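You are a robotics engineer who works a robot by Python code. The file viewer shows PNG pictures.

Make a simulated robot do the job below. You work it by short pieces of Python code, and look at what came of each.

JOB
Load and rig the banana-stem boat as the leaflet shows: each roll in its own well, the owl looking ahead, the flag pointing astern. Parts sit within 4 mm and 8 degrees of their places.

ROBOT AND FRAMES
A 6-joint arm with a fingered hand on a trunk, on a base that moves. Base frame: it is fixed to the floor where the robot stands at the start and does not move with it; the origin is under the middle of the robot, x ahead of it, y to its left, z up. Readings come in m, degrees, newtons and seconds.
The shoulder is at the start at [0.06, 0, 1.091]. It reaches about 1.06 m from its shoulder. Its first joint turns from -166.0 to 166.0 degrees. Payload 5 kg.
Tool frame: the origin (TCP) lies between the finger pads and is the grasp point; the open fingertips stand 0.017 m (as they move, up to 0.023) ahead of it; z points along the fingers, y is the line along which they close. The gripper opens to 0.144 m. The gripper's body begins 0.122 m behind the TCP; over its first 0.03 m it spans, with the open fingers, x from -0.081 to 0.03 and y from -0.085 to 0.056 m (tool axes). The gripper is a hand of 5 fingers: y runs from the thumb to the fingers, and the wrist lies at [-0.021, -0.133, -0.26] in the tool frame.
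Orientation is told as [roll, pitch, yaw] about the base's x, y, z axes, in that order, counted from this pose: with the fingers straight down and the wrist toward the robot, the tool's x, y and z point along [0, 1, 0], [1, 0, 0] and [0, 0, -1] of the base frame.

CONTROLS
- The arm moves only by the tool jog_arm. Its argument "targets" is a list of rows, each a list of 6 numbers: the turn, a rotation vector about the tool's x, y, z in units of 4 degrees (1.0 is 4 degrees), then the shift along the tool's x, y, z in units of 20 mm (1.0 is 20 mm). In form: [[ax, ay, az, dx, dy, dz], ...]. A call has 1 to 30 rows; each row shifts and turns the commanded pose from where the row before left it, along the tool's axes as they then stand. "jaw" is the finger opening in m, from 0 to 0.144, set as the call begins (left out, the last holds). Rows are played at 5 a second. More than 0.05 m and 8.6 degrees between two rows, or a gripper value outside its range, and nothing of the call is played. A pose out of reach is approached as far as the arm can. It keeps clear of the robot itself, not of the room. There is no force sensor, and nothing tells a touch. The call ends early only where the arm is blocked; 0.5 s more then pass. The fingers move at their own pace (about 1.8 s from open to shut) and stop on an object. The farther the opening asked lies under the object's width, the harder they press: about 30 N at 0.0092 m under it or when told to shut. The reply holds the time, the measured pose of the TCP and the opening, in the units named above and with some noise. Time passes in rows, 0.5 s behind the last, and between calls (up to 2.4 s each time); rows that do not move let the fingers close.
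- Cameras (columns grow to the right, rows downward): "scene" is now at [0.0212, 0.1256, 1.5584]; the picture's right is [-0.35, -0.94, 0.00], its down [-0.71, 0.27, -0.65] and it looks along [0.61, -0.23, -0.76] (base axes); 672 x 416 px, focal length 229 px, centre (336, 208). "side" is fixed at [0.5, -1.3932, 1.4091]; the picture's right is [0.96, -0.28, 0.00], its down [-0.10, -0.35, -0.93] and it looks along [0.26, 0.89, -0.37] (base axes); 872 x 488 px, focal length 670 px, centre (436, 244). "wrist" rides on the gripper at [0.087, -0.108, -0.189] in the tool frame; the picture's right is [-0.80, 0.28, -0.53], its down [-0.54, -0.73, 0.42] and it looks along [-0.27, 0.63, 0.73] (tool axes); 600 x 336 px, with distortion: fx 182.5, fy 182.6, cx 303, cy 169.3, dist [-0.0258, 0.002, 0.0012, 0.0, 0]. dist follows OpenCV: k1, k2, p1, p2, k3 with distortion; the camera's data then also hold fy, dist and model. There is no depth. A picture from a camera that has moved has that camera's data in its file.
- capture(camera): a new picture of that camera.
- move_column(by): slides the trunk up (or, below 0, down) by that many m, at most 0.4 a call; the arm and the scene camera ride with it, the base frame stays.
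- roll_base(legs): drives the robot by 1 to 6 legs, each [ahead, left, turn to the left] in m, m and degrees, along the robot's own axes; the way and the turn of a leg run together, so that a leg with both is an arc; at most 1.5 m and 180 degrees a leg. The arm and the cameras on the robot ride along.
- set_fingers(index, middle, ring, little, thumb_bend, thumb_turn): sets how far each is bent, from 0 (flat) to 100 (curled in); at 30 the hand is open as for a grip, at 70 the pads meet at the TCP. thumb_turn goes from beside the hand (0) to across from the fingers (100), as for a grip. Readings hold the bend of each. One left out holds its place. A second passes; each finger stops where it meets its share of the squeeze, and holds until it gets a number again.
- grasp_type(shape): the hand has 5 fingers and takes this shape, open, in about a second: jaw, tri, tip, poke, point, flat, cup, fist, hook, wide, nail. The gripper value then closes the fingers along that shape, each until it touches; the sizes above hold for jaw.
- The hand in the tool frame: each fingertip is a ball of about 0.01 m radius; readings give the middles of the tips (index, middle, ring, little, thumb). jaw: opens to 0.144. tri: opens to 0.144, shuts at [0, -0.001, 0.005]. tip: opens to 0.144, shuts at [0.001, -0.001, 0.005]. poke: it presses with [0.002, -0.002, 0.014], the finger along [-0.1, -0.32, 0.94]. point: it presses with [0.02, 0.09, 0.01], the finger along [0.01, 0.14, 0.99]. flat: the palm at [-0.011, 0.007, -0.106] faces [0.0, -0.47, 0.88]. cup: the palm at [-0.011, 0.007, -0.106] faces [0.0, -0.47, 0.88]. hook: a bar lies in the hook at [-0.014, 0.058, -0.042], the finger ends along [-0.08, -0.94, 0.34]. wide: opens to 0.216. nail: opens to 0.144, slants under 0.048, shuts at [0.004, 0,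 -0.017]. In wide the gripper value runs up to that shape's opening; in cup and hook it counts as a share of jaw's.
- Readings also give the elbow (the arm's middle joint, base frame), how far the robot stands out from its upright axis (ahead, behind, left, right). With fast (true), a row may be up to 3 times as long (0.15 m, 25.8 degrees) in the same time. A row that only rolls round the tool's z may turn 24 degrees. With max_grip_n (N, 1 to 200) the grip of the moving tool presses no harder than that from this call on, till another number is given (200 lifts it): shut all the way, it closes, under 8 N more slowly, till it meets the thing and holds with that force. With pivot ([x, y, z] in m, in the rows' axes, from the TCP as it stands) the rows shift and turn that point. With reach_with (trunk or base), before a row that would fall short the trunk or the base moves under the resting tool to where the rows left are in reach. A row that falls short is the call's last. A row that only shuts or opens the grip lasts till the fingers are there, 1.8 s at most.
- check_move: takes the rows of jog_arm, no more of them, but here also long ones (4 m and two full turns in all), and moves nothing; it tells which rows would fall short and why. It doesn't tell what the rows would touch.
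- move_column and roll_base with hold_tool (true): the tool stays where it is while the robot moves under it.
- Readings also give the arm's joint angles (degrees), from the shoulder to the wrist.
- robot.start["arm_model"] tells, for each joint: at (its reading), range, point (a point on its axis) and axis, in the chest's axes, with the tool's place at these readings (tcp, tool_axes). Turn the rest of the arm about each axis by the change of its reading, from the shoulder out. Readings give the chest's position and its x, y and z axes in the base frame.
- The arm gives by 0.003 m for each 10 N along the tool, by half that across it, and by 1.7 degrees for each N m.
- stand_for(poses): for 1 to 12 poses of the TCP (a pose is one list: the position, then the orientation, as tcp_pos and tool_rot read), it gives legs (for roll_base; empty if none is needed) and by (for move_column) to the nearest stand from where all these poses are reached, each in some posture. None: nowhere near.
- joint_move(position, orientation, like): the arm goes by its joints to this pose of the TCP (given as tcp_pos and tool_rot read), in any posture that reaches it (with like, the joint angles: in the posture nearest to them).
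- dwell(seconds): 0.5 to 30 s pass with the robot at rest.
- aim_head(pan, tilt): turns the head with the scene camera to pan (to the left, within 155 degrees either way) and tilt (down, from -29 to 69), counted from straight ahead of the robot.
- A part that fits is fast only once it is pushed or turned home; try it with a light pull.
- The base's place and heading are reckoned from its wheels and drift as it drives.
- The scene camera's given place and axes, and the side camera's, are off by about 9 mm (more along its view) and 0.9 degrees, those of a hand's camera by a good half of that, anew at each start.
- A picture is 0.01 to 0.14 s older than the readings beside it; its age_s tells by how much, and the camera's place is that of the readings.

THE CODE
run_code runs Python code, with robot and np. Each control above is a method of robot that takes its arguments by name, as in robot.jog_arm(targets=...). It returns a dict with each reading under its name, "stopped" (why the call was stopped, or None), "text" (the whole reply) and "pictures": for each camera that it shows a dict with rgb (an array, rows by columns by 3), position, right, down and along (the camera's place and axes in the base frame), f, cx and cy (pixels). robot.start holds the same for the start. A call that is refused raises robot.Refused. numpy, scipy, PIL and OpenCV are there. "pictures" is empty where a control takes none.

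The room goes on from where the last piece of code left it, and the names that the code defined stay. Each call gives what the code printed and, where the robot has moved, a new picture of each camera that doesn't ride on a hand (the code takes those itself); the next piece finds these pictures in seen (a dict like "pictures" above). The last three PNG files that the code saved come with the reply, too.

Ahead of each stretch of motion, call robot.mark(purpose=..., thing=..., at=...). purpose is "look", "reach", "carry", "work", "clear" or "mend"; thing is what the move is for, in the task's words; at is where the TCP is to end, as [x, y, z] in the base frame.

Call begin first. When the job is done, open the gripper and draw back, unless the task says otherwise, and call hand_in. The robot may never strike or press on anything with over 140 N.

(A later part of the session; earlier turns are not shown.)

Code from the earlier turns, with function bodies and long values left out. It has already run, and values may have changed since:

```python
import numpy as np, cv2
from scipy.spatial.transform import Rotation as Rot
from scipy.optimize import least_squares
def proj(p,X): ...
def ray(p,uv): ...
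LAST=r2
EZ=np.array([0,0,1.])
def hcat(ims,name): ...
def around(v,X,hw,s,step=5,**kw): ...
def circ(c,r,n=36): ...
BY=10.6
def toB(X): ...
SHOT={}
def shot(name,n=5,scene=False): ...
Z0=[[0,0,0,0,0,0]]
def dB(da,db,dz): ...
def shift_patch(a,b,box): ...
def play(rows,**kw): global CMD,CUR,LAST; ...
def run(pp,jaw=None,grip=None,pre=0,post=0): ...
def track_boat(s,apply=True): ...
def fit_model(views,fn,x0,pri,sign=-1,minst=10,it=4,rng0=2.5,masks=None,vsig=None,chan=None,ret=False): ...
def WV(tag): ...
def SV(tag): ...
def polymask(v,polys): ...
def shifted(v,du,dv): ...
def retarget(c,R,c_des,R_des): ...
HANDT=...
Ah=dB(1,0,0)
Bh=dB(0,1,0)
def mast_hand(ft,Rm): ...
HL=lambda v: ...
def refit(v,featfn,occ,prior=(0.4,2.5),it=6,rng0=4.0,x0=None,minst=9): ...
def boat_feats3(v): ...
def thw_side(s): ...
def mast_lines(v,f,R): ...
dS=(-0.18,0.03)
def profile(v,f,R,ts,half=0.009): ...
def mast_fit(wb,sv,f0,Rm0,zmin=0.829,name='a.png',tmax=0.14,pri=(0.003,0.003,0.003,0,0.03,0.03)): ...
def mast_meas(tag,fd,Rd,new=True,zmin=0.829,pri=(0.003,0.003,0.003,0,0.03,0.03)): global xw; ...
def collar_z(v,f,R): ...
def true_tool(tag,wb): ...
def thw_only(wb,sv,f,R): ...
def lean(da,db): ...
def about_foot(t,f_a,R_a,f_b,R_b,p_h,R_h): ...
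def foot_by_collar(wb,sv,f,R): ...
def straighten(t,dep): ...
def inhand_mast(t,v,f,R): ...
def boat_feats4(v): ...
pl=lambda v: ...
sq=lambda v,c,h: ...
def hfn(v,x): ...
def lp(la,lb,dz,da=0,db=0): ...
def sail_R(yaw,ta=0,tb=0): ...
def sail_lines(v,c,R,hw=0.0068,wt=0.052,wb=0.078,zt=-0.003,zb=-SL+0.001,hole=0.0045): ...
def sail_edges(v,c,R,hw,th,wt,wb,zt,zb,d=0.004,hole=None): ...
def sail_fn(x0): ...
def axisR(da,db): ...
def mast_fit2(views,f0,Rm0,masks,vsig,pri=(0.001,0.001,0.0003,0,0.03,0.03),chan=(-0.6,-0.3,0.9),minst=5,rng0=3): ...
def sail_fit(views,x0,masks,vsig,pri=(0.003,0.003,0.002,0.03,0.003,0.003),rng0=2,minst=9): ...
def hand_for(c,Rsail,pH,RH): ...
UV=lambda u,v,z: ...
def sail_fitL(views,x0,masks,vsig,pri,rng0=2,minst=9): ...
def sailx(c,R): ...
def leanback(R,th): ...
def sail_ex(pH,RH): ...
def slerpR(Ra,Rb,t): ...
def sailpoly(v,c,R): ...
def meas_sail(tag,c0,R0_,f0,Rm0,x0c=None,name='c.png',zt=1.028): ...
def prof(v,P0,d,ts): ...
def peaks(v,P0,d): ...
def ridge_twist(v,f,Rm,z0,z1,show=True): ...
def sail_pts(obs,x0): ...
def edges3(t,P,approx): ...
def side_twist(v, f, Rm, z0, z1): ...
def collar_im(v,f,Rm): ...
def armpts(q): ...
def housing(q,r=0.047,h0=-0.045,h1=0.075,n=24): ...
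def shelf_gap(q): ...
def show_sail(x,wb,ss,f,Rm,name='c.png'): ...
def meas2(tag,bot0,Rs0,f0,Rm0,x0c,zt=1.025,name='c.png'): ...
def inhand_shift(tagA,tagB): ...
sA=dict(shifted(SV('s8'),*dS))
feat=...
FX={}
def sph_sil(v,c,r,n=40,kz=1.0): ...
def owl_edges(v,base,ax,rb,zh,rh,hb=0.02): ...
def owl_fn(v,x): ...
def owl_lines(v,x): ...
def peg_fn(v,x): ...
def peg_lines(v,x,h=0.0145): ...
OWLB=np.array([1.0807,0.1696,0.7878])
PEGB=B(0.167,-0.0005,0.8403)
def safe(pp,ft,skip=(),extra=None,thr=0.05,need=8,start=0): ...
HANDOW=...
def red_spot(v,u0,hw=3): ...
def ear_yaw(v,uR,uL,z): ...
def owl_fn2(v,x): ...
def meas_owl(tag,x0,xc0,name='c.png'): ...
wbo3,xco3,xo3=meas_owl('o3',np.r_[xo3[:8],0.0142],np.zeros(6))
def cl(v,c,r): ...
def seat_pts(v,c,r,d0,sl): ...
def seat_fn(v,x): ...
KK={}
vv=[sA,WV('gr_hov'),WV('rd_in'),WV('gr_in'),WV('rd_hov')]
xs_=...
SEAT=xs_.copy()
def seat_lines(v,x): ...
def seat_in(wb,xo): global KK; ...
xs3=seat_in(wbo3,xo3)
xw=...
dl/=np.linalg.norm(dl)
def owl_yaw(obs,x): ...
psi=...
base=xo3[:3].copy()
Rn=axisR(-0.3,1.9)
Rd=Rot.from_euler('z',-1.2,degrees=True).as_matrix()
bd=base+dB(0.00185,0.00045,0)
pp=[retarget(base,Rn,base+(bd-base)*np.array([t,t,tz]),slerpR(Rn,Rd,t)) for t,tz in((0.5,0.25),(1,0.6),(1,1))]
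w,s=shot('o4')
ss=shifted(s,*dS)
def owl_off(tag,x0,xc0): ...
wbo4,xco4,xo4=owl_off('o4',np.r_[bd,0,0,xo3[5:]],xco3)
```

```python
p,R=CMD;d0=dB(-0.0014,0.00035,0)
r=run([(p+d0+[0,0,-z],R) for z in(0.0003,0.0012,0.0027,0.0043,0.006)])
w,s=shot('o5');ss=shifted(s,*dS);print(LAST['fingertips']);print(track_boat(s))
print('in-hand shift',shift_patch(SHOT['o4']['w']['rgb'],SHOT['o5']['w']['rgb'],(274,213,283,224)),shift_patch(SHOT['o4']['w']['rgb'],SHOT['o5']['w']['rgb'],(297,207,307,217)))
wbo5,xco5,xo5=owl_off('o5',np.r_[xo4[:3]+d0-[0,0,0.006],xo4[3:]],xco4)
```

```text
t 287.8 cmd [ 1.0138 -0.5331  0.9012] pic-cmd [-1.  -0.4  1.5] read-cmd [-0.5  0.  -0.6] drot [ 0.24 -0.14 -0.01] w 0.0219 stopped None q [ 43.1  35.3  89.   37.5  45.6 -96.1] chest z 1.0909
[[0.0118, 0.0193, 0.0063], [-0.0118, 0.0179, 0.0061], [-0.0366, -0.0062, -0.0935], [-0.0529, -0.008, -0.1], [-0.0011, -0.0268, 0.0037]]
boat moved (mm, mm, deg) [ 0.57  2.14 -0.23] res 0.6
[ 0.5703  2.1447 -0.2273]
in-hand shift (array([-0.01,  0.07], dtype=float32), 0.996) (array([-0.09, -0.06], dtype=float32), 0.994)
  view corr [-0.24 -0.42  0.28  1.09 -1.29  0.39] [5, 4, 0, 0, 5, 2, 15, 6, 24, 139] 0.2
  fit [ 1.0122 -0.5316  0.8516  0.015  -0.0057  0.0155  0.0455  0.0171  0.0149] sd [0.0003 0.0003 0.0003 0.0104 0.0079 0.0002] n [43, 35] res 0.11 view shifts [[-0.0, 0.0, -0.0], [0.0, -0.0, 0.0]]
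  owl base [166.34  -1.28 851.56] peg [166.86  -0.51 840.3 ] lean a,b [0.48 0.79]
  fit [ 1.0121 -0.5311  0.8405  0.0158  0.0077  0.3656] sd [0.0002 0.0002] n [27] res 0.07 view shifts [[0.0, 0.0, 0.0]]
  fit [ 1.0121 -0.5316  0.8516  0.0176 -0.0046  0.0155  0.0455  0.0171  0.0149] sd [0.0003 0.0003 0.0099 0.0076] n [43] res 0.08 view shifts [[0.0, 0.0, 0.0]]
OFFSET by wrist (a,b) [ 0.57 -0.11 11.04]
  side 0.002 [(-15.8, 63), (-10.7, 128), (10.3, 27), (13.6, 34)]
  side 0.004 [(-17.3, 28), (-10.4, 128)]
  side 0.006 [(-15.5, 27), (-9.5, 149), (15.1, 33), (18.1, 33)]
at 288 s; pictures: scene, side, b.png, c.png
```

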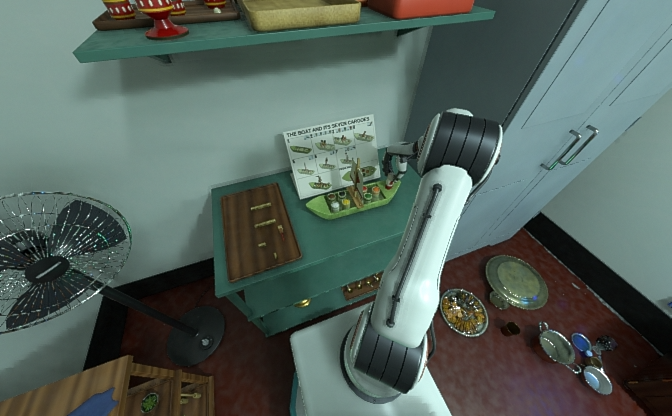

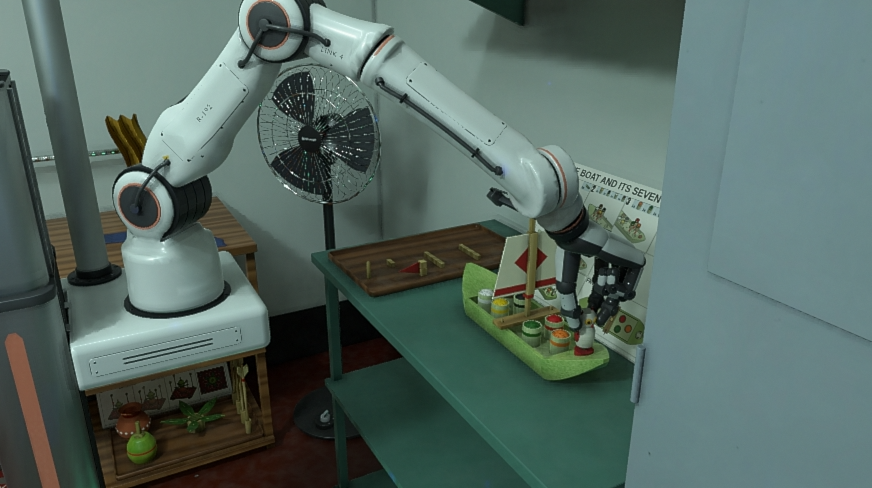

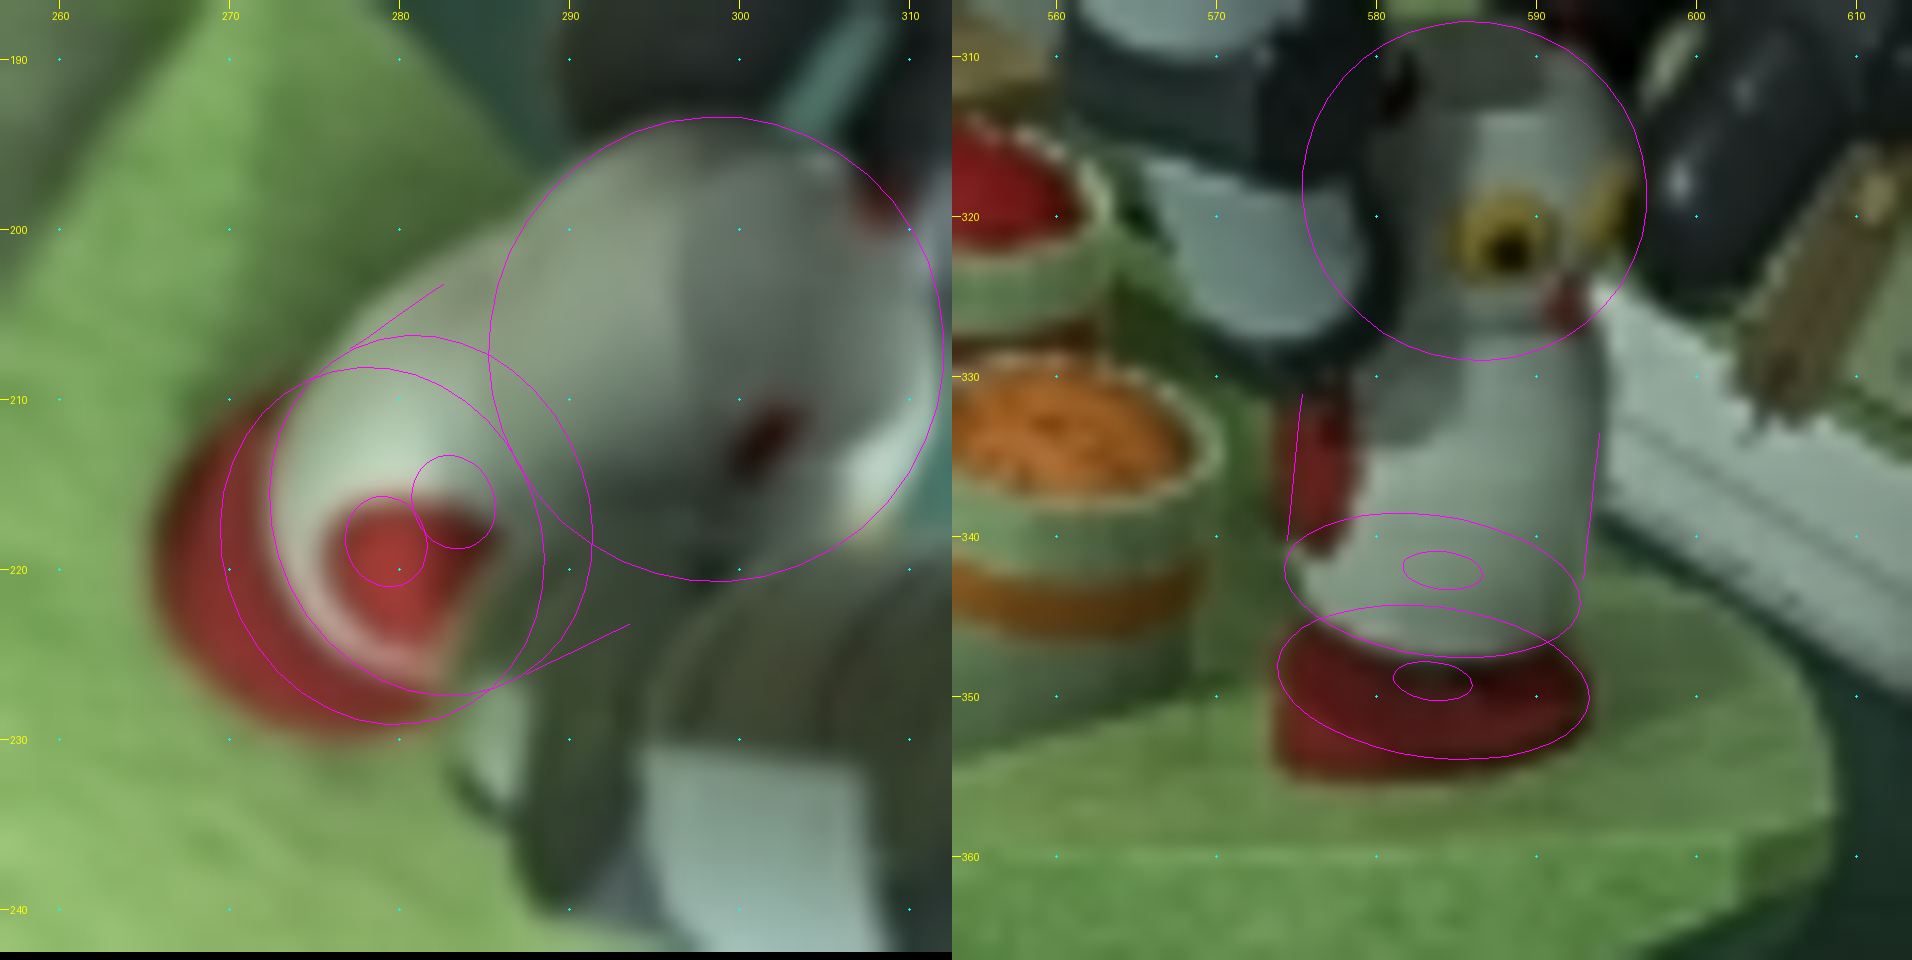

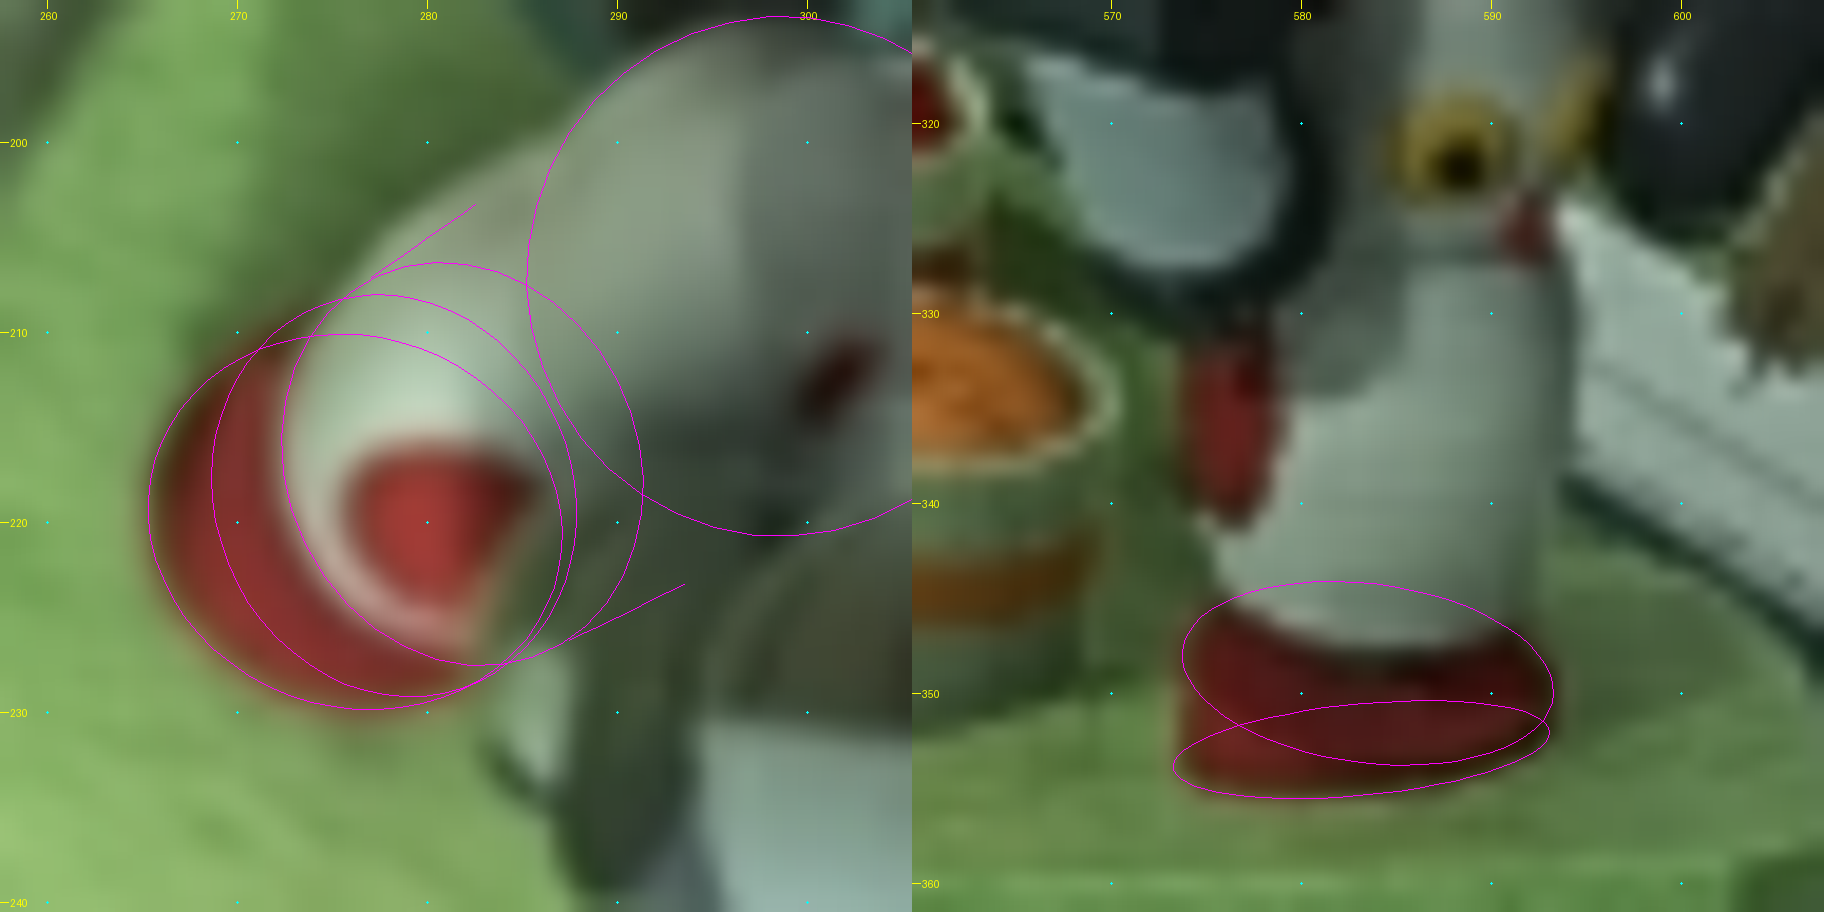

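```python
p,R=CMD
r=run([(p+[0,0,-z],R) for z in(0.0012,0.0026,0.004)])
w,s=shot('o6');ss=shifted(s,*dS);print(LAST['fingertips']);print(track_boat(s))
print('in-hand shift',shift_patch(SHOT['o4']['w']['rgb'],SHOT['o6']['w']['rgb'],(274,213,283,224)),shift_patch(SHOT['o4']['w']['rgb'],SHOT['o6']['w']['rgb'],(297,207,307,217)))
print('side shift of face',shift_patch(SHOT['o5']['s']['rgb'],SHOT['o6']['s']['rgb'],(582,316,594,330)))
wbo6,xco6,xo6=owl_off('o6',np.r_[xo5[:3]-[0,0,0.004],xo5[3:]],xco5)
```

```text
t 288.8 cmd [ 1.0138 -0.5331  0.8972] pic-cmd [-0.2 -2.1  0.2] read-cmd [-0.2  1.  -0.6] drot [ 0.19  0.05 -0.01] w 0.0219 stopped None q [ 43.1  35.7  89.1  38.1  45.2 -96.5] chest z 1.0909
[[0.0118, 0.0193, 0.0063], [-0.0118, 0.0179, 0.0061], [-0.0366, -0.0062, -0.0935], [-0.0529, -0.008, -0.1], [-0.0011, -0.0268, 0.0037]]
boat moved (mm, mm, deg) [ 0.58  2.19 -0.23] res 0.59
[ 0.5831  2.1919 -0.2289]
in-hand shift (array([0.19, 0.08], dtype=float32), 0.985) (array([-0.3 , -0.04], dtype=float32), 0.953)
side shift of face (array([-0.4 ,  2.67], dtype=float32), 0.947)
  view corr [ 0.07 -0.8   0.76  2.22 -0.16 -0.35] [3, 1, 0, 0, 4, 0, 18, 2, 24, 150] 0.16
  fit [ 1.0119 -0.5322  0.847   0.0106 -0.0112  0.0155  0.0455  0.0171  0.0141] sd [0.0003 0.0003 0.0003 0.0107 0.008  0.0002] n [44, 36] res 0.1 view shifts [[-0.0, 0.0, -0.0], [0.0, -0.0, 0.0]]
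  owl base [166.87  -1.72 846.97] peg [166.9   -0.53 840.3 ] lean a,b [0.74 0.48]
  fit [ 1.0117 -0.5314  0.8405  0.0158  0.0077  0.3656] sd [0.0002 0.0002] n [26] res 0.03 view shifts [[0.0, 0.0, 0.0]]
  fit [ 1.0118 -0.5321  0.847   0.0103 -0.0119  0.0155  0.0455  0.0171  0.0141] sd [0.0003 0.0003 0.0103 0.0078] n [44] res 0.1 view shifts [[0.0, 0.0, 0.0]]
OFFSET by wrist (a,b) [0.71 0.04 6.45]
  side 0.002 [(-13.5, 64), (-10.4, 121), (9.7, 27)]
  side 0.004 [(-14.0, 39), (-9.9, 131), (10.6, 30), (13.9, 29)]
  side 0.006 [(-15.5, 39), (-9.3, 165), (-6.7, 34), (11.1, 27), (14.0, 30)]
at 289 s; pictures: scene, side, b.png, c.png
```

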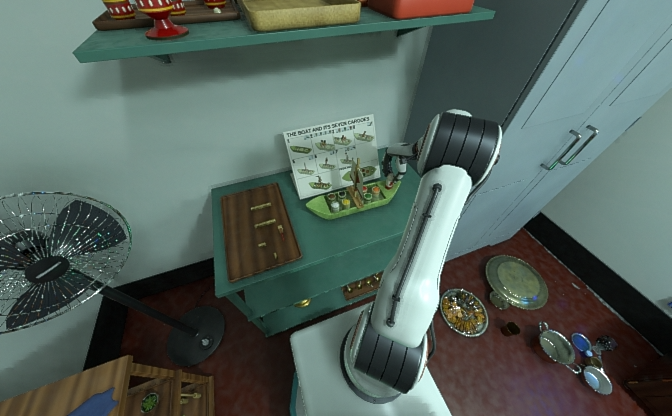

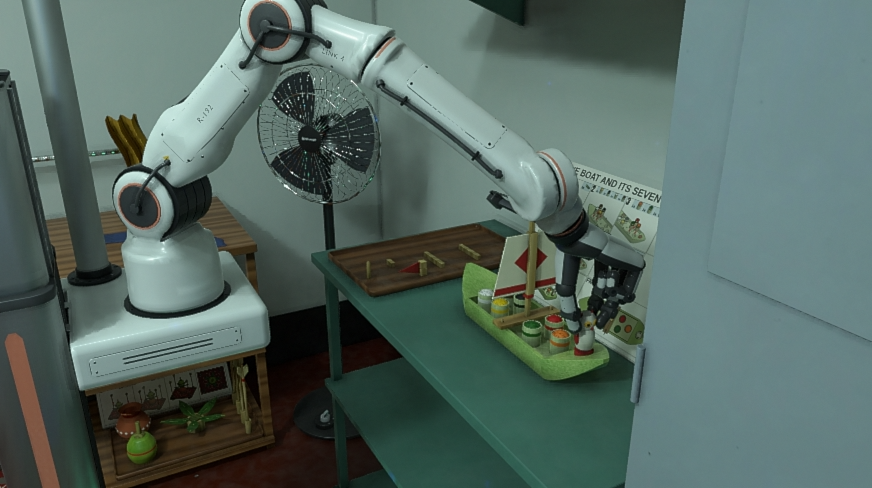

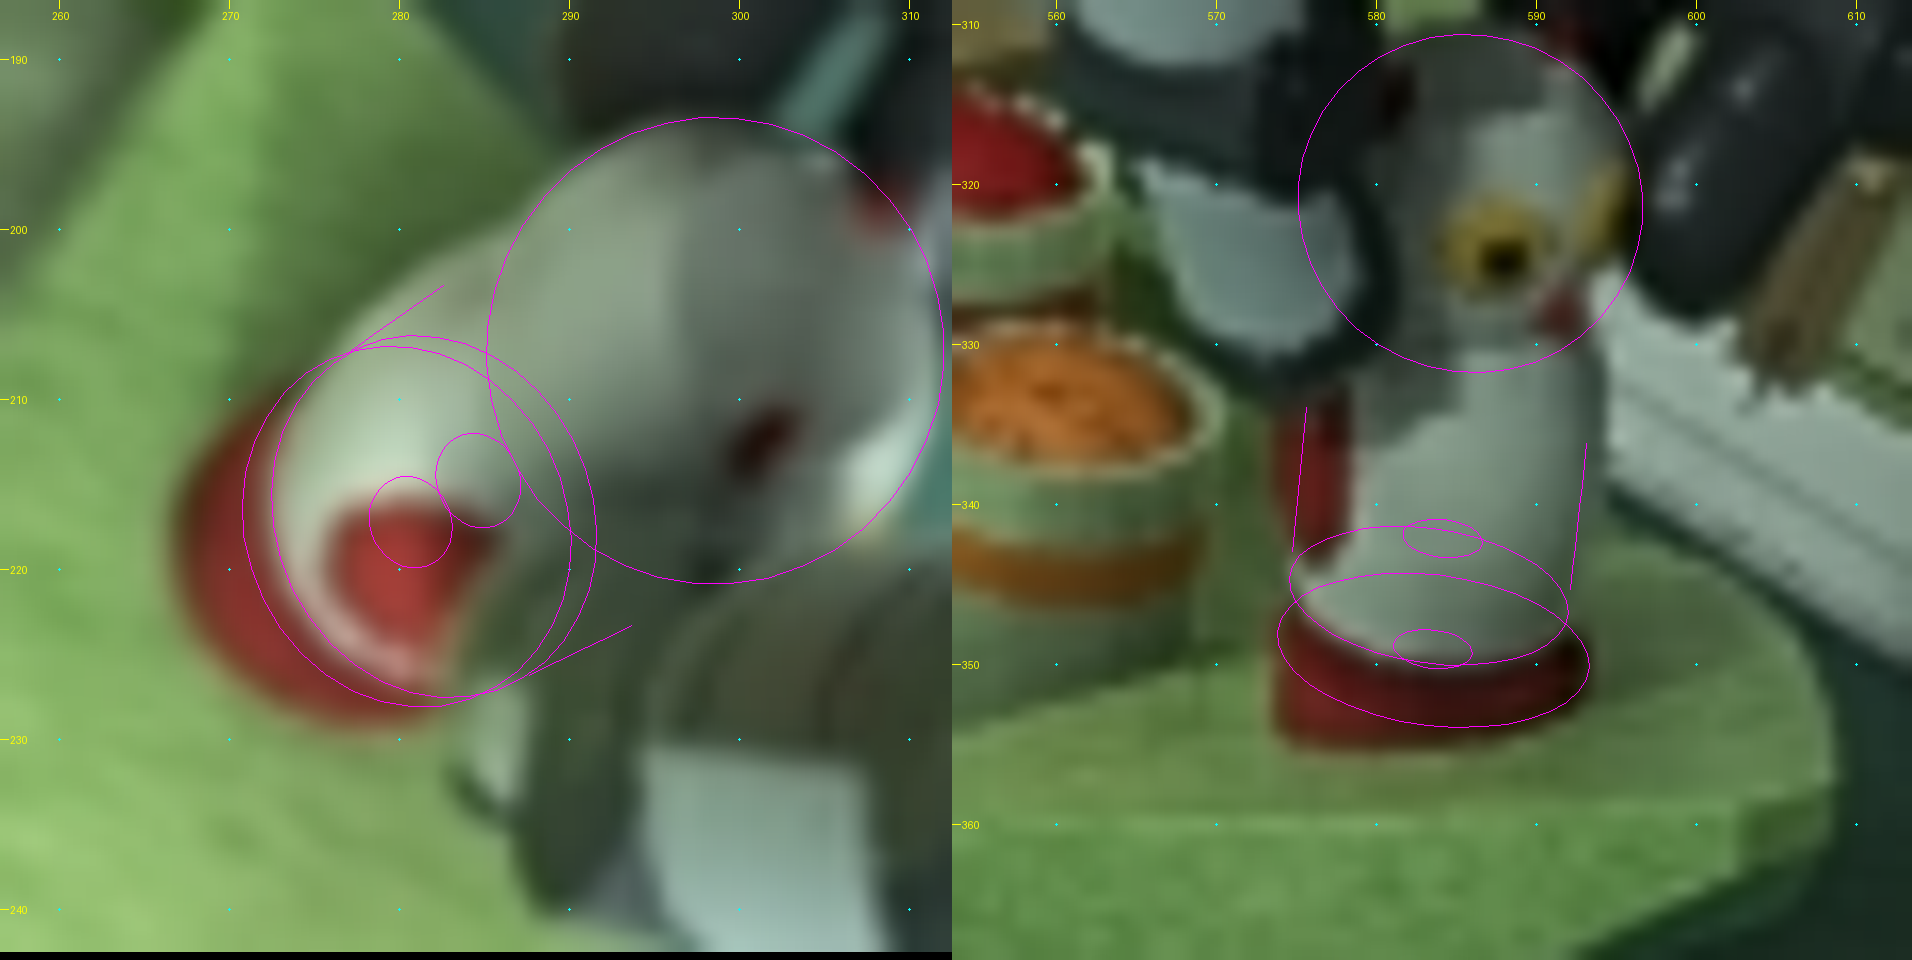

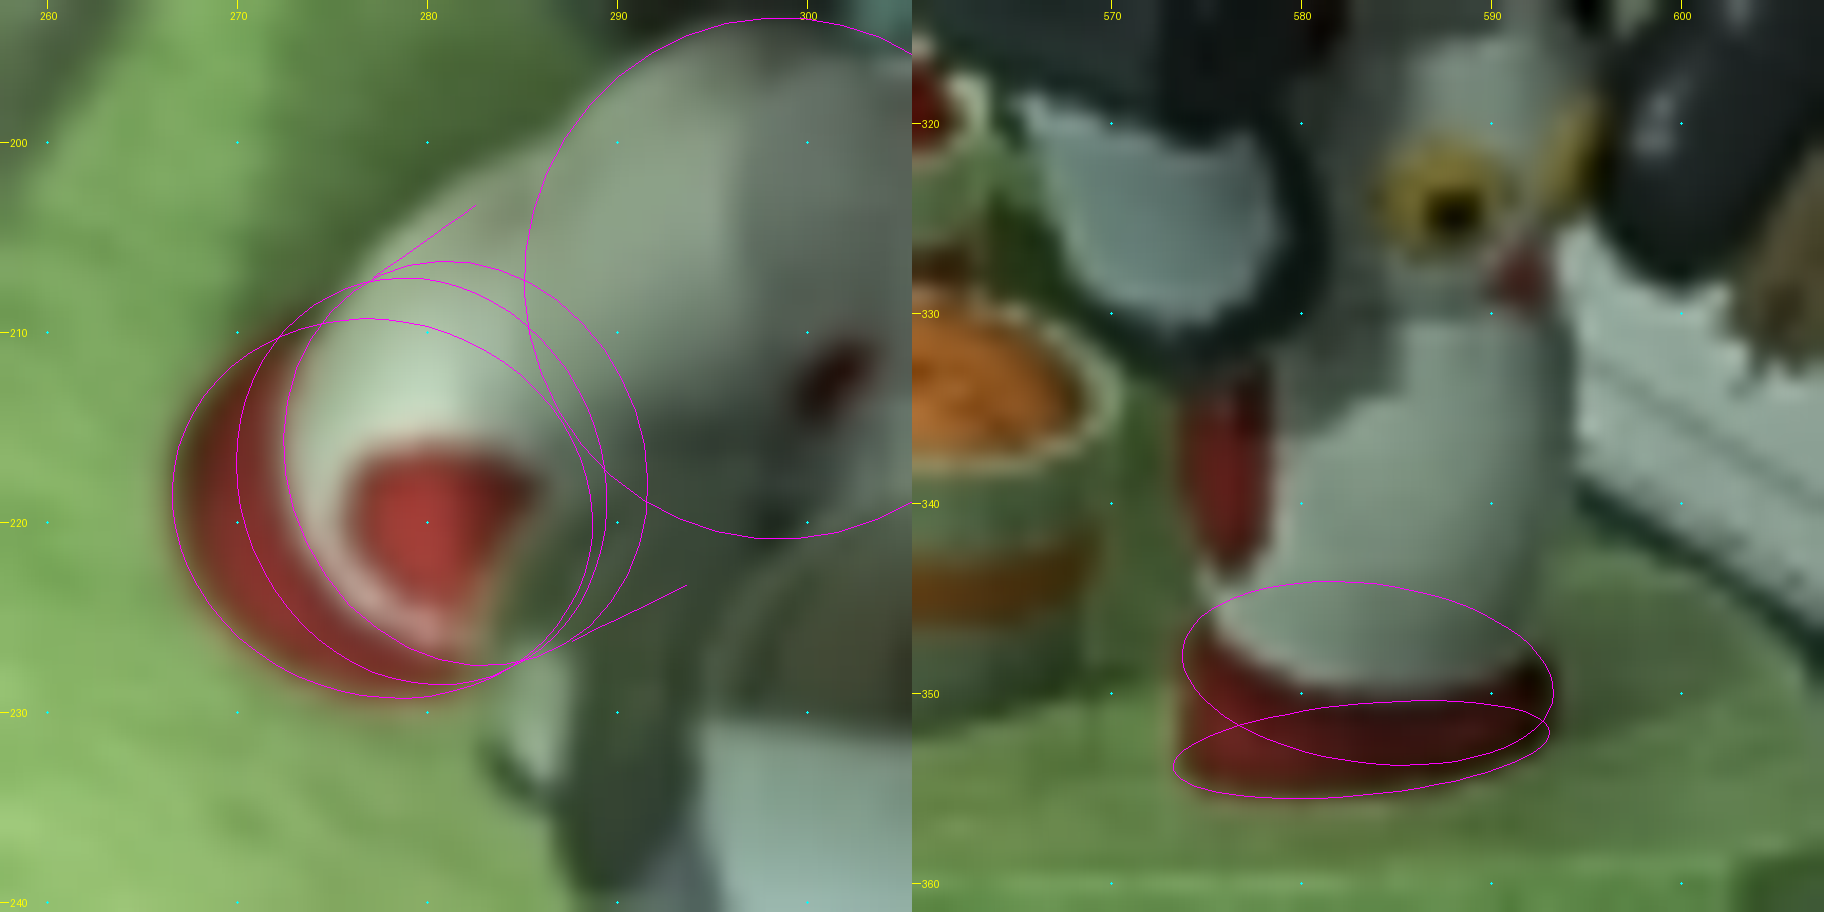

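```python
def azim(v,u,axis_pt,ax,r):
    d=ray(v,np.array(u));o=v['position']-axis_pt;dp=d-ax*(d@ax);op=o-ax*(o@ax)
    A_,B_,C_=dp@dp,2*dp@op,op@op-r*r;t=(-B_-np.sqrt(B_*B_-4*A_*C_))/(2*A_);X=op+t*dp
    return round(float(np.degrees(np.arctan2(X[1],X[0]))),1),round(float((o+t*d)@ax*1000),1)
def dark(v,u0,hw=2):
    im=v['rgb'].astype(float).sum(2);x0,y0=np.round(u0).astype(int);P_=im[y0-hw:y0+hw+1,x0-hw:x0+hw+1];g=np.clip(P_.min()+0.5*(np.median(P_)-P_.min())-P_,0,None);yy,xx=np.mgrid[-hw:hw+1,-hw:hw+1]
    return np.array([x0+(g*xx).sum()/g.sum(),y0+(g*yy).sum()/g.sum()])
for k in('beak','pupR','earR','earL','wingR'):
    d=FX[k]-np.array([1.0808,0.1697,0.7878]);print(k,np.hypot(*d[:2]).round(4),np.degrees(np.arctan2(d[1],d[0])).round(1),d[2].round(4))
for tg,x,ub,up in[('o4',xo4,(592.7,323),(589.1,319.4)),('o5',xo5,(591.8,325.6),(588.4,322.2)),('o6',xo6,(591.2,328.3),(588,324.7))]:
    v=shifted(SV(tg),*dS);ax=np.r_[x[3:5],1];ax/=np.linalg.norm(ax)
    b_=red_spot(v,ub,2);p_=dark(v,up)
    print(tg,b_.round(2),p_.round(2),'beak',azim(v,b_,x[:3],ax,0.0172),'pupil',azim(v,p_,x[:3],ax,0.0184),'upright axis: beak',azim(v,b_,x[:3],EZ,0.0172),azim(v,p_,x[:3],EZ,0.0184))
print('tray side',azim(sA,feat['beak']['side'],np.array([1.0808,0.1697,0.7878]),EZ,0.0172),azim(sA,feat['pupR']['side'],np.array([1.0808,0.1697,0.7878]),EZ,0.0184))
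```

```text
beak 0.0172 -89.6 0.0395
pupR 0.0184 -113.7 0.0476
earR 0.0122 -165.5 0.06
earL 0.0092 -9.7 0.0613
wingR 0.0161 174.1 0.02
o4 [592.67 323.01] [589.19 319.54] beak (-85.7, 40.9) pupil (-108.6, 48.3) upright axis: beak (-82.9, 40.6) (-106.1, 48.2)
o5 [591.75 325.77] [588.49 322.48] beak (-85.7, 40.7) pupil (-107.4, 47.8) upright axis: beak (-83.0, 40.4) (-105.0, 47.7)
o6 [591.58 328.19] [588.13 324.83] beak (-85.2, 41.5) pupil (-108.1, 48.8) upright axis: beak (-82.6, 40.9) (-105.7, 48.4)
tray side (-90.0, 39.2) (-113.2, 47.3)
at 289 s; pictures: none, as the robot has not moved
```

```python
base=xo6[:3].copy();Rn=axisR(0.6,0.5);Rd=Rot.from_euler('z',2.7,degrees=True).as_matrix()
pp=[retarget(base,Rn,base+dB(-0.0003*t,0,-0.0076*t),slerpR(Rn,Rd,min(1,t*1.4))) for t in(0.3,0.6,0.85,1.0)]
r=run(pp)
w,s=shot('o7');ss=shifted(s,*dS);print(LAST['fingertips']);print(track_boat(s))
wbo7,xco7,xo7=owl_off('o7',np.r_[base[:2],0.8408,0,0,xo6[5:]],xco6)
```

```text
t 290.2 cmd [ 1.0132 -0.5323  0.8896] pic-cmd [-1.1  0.8  2.3] read-cmd [-0.9 -0.6  2. ] drot [ 0.1   0.01 -0.07] w 0.022 stopped None q [  43.3   36.4   88.8   38.8   46.3 -100.5] chest z 1.091
[[0.0118, 0.0193, 0.0063], [-0.0118, 0.0179, 0.0061], [-0.0366, -0.0062, -0.0935], [-0.0529, -0.008, -0.1], [-0.0011, -0.0268, 0.0037]]
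boat moved (mm, mm, deg) [ 0.57  2.16 -0.23] res 0.59
[ 0.572   2.1632 -0.2307]
  view corr [-0.24 -0.4   0.01  2.18 -1.38 -0.13] [5, 4, 0, 0, 5, 0, 13, 11, 24, 142] 0.14
  fit [ 1.0129 -0.5317  0.8409  0.0129  0.0149  0.0155  0.0455  0.0171  0.0139] sd [0.0003 0.0004 0.0004 0.0105 0.0093 0.0003] n [44, 36] res 0.13 view shifts [[0.0, -0.0, 0.0], [-0.1, 0.0, -0.1]]
  owl base [166.55  -0.6  840.94] peg [166.88  -0.51 840.3 ] lean a,b [-0.7   0.88]
  fit [ 1.0122 -0.5309  0.8405  0.0158  0.0077  0.3656] sd [0.0002 0.0002] n [25] res 0.06 view shifts [[0.0, 0.0, 0.0]]
  fit [ 1.013  -0.5317  0.8409  0.0158  0.0173  0.0155  0.0455  0.0171  0.0139] sd [0.0003 0.0003 0.0101 0.0085] n [43] res 0.11 view shifts [[0.0, 0.0, 0.0]]
OFFSET by wrist (a,b) [1.01 0.62 0.42]
  side 0.002 [(-12.9, 85), (-10.0, 100), (14.3, 64)]
  side 0.004 [(-13.3, 61), (-9.3, 114), (16.0, 28)]
  side 0.006 [(-15.1, 45), (-8.7, 158), (-6.2, 28), (5.9, 28), (14.1, 29)]
at 290 s; pictures: scene, side, b.png, c.png
```

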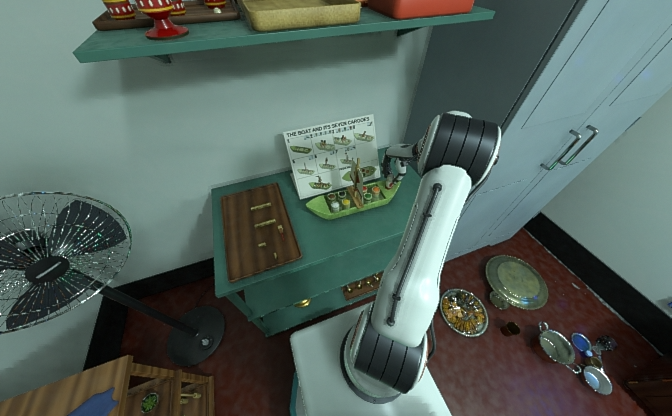

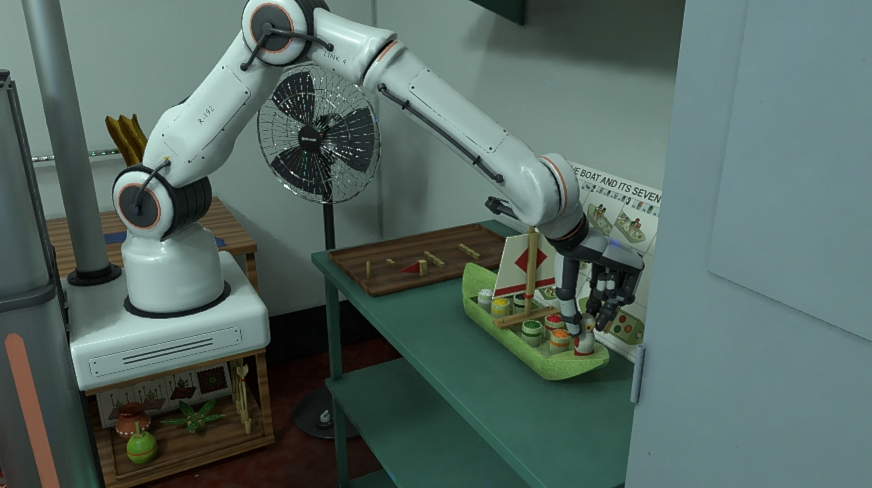

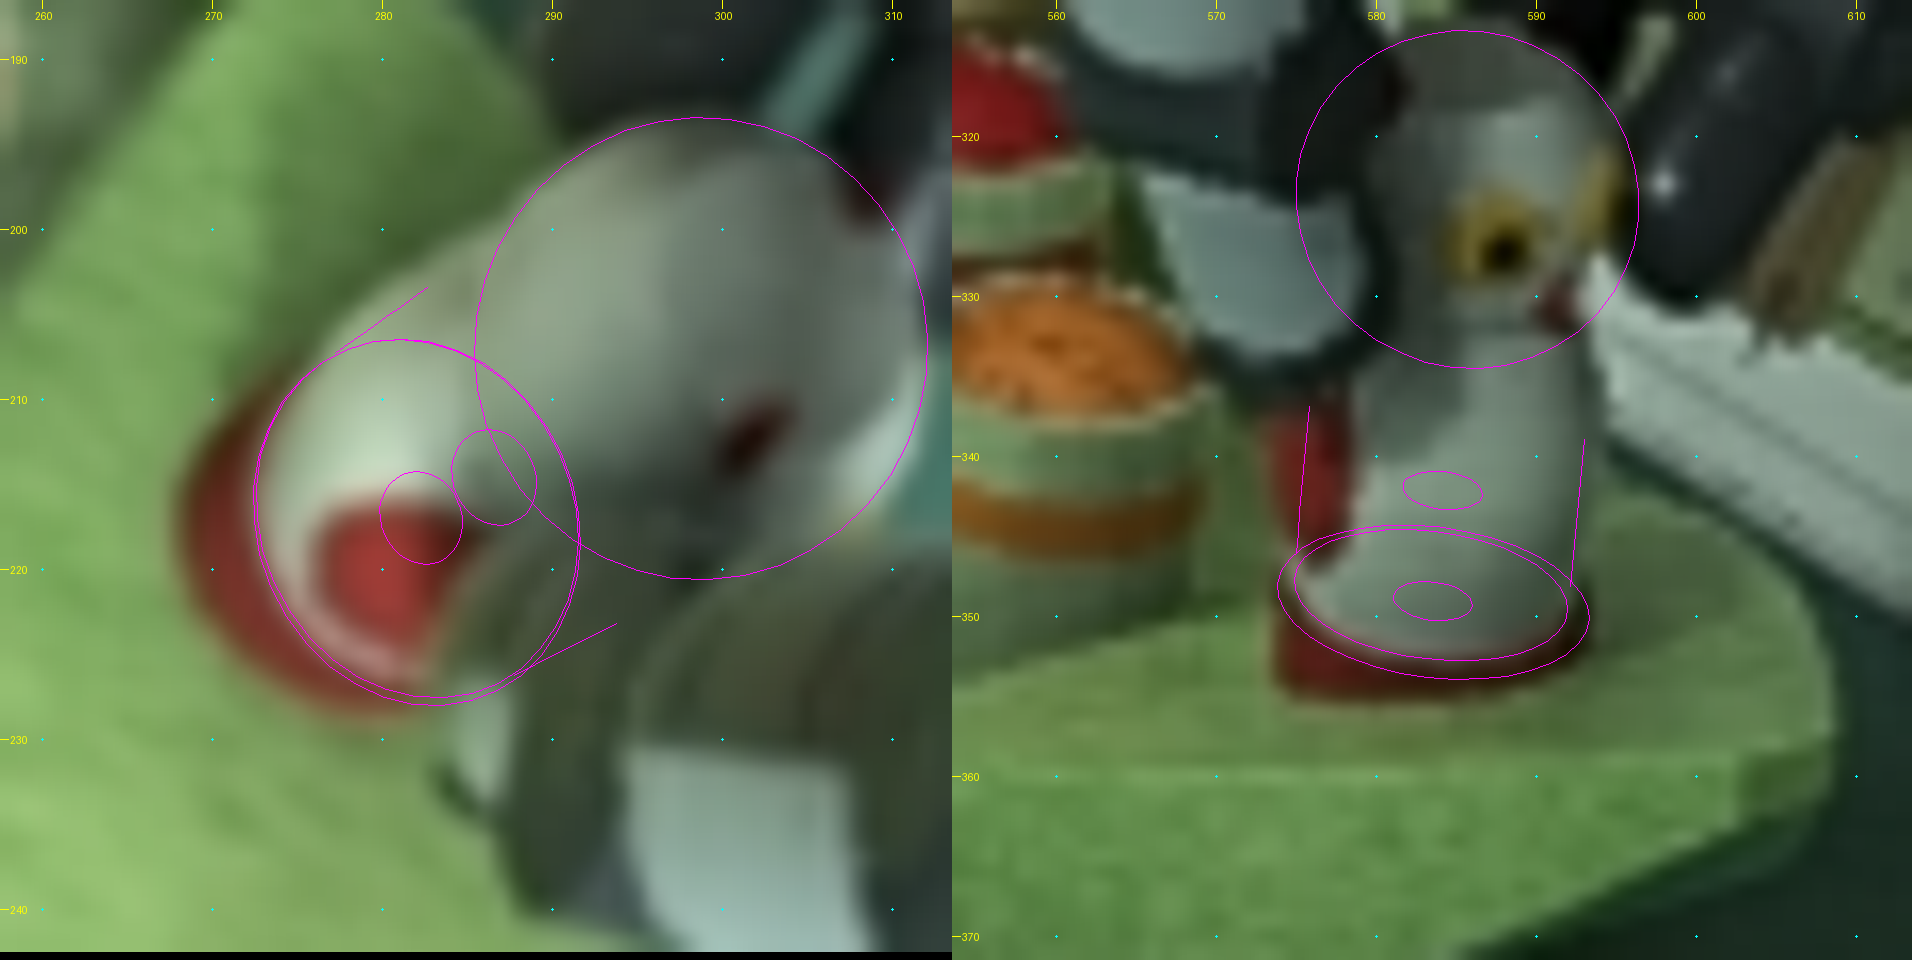

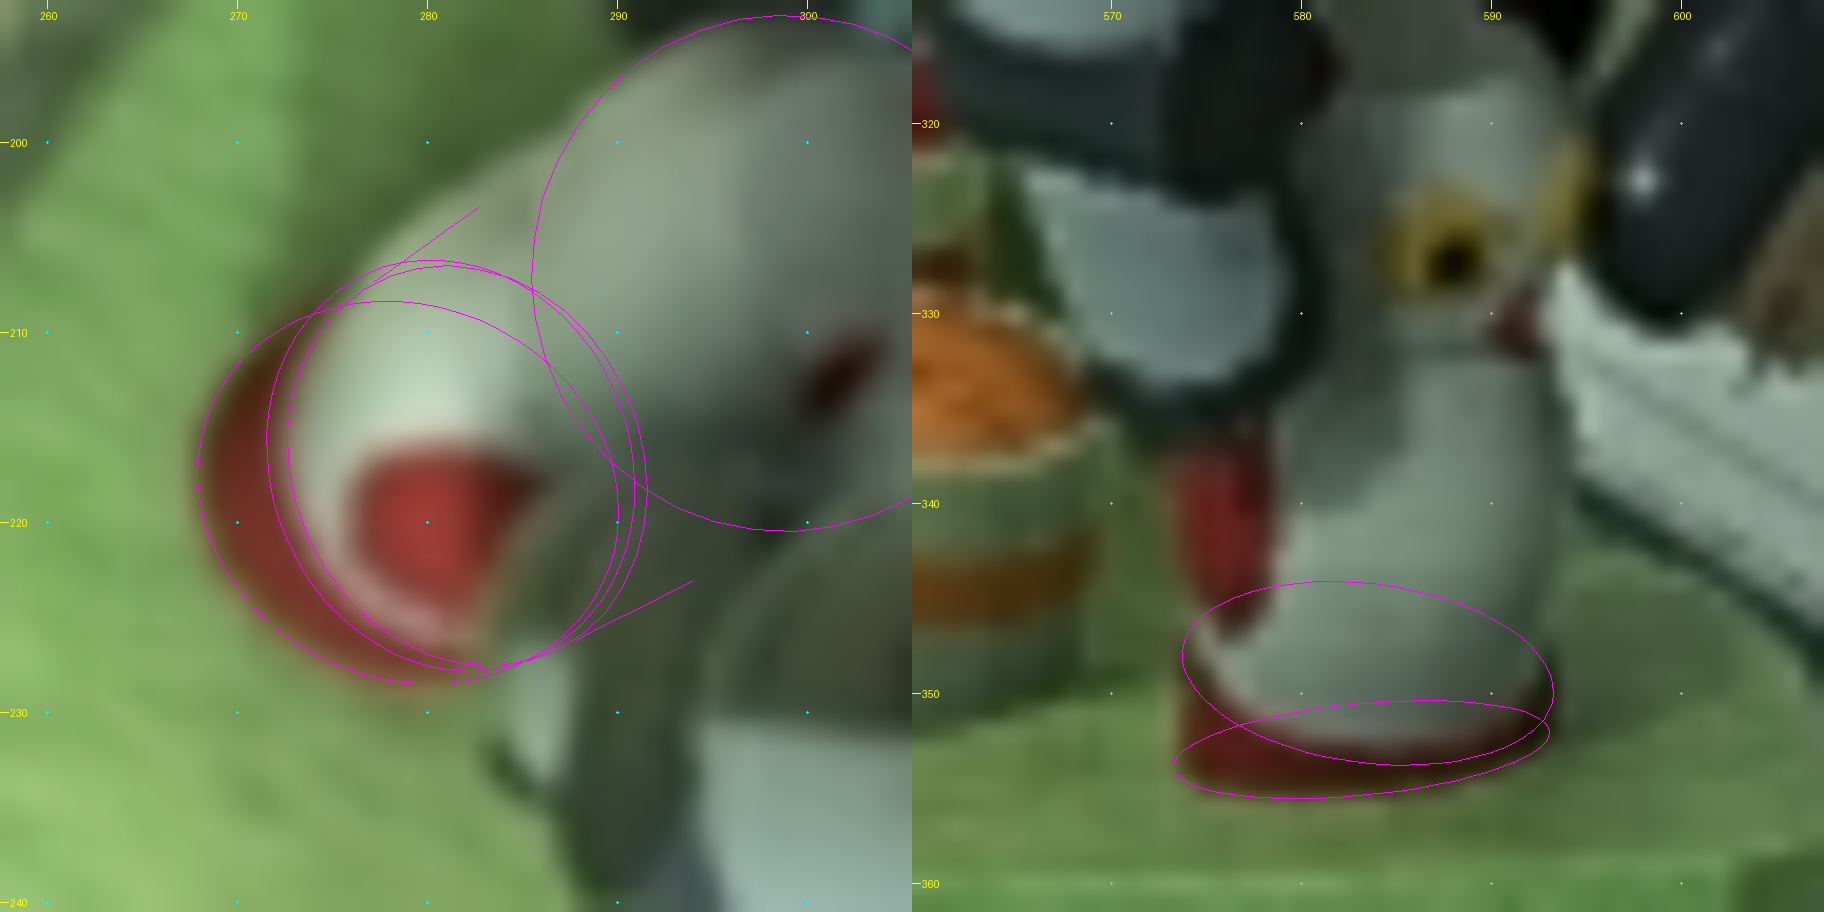

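```python
robot.mark(purpose='clear',thing='owl',at=(CMD[0]+[0,0,0.07]).tolist())
r=play(Z0*3,jaw=0.055)
w,s=shot('o8');ss=shifted(s,*dS);print(LAST['fingertips']);print(track_boat(s))
b_=red_spot(ss,(591.5,331),2);p_=dark(ss,(588,327.3))
print(b_,p_,azim(ss,b_,SEAT[:3],EZ,0.0172),azim(ss,p_,SEAT[:3],EZ,0.0184))
hcat([around(w,PEGB+[0,0,0.03],30,16,step=10,gamma=0.9),around(ss,PEGB+[0,0,0.03],28,17,step=10,lines=owl_lines(ss,np.r_[SEAT[:3],0,0,0.014,0.0455,0.0171]))],'c.png')
FLAG=np.array([0.8708,-0.0382,0.820]);vs=[]
for tg in SHOT:
    v=WV(tg);u=proj(v,FLAG)[0];d=FLAG-v['position']
    if d@v['along']>0 and 10<u[0]<590 and 10<u[1]<326 and polymask(v,HANDT)(v,FLAG[None])[0]:vs.append((round(float(np.linalg.norm(d)),3),tg,round(float(np.degrees(np.arctan2(-d[1],-d[0])))),u.round(0).tolist()))
print(sorted(vs)[:24])
sl=sorted(vs);hcat([around(WV(t[1]),FLAG-[0.015,0.003,0.012],hw,245/hw,step=10) for t,hw in zip([sl[0],sl[3],sl[6],sl[9]],(45,45,40,35))],'a.png')
around(sA,FLAG-[0.02,0.005,0.012],24,20,step=5).save('b.png')
```

```text
t 292.2 cmd [ 1.0132 -0.5323  0.8896] pic-cmd [-1.2  1.5 -0.1] read-cmd [-0.7  1.1 -0. ] drot [ 0.15  0.15 -0.05] w 0.0536 stopped None q [  43.2   36.4   89.1   39.    46.  -100.6] chest z 1.0909
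[[0.0114, 0.0389, 0.0062], [-0.012, 0.0383, 0.0059], [-0.0339, -0.01, -0.0793], [-0.0515, -0.0109, -0.088], [0.0003, -0.0404, 0.0055]]
boat moved (mm, mm, deg) [ 0.57  2.18 -0.23] res 0.59
[ 0.5707  2.1787 -0.2287]
[592.6062 331.1883] [589.689  327.7652] (-77.0, 41.1) (-98.9, 49.1)
[(0.208, 'rd_pre', -167, [224.0, 251.0]), (0.209, 'rd_grip', -167, [224.0, 251.0]), (0.21, 'or_grip', -30, [106.0, 254.0]), (0.211, 'or_pre', -30, [106.0, 254.0]), (0.264, 's5', -176, [155.0, 253.0]), (0.265, 's4', -175, [154.0, 253.0]), (0.266, 'wh_pre', -144, [329.0, 263.0]), (0.297, 's6', -158, [185.0, 268.0]), (0.297, 's7', -158, [185.0, 269.0]), (0.308, 'br2_in2', -96, [133.0, 69.0]), (0.313, 'br2_in1', -96, [136.0, 74.0]), (0.319, 'br2_low', -96, [136.0, 80.0]), (0.322, 'bk_in', -92, [46.0, 56.0]), (0.324, 'br2_hov', -96, [137.0, 85.0]), (0.334, 'bk_hov', -92, [54.0, 68.0]), (0.349, 'br_fallen', -94, [196.0, 70.0]), (0.349, 'br_low', -94, [196.0, 70.0]), (0.363, 'br_hov', -93, [191.0, 83.0]), (0.363, 'br_hov2', -93, [191.0, 83.0]), (0.371, 'wh_in', -100, [260.0, 78.0]), (0.376, 'wh_in1', -100, [259.0, 78.0]), (0.379, 'wh_hov', -99, [256.0, 82.0]), (0.42, 'rec2', -87, [167.0, 136.0]), (0.42, 'rec3', -87, [167.0, 136.0])]
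at 292 s; pictures: scene, side, c.png, a.png, b.png
```

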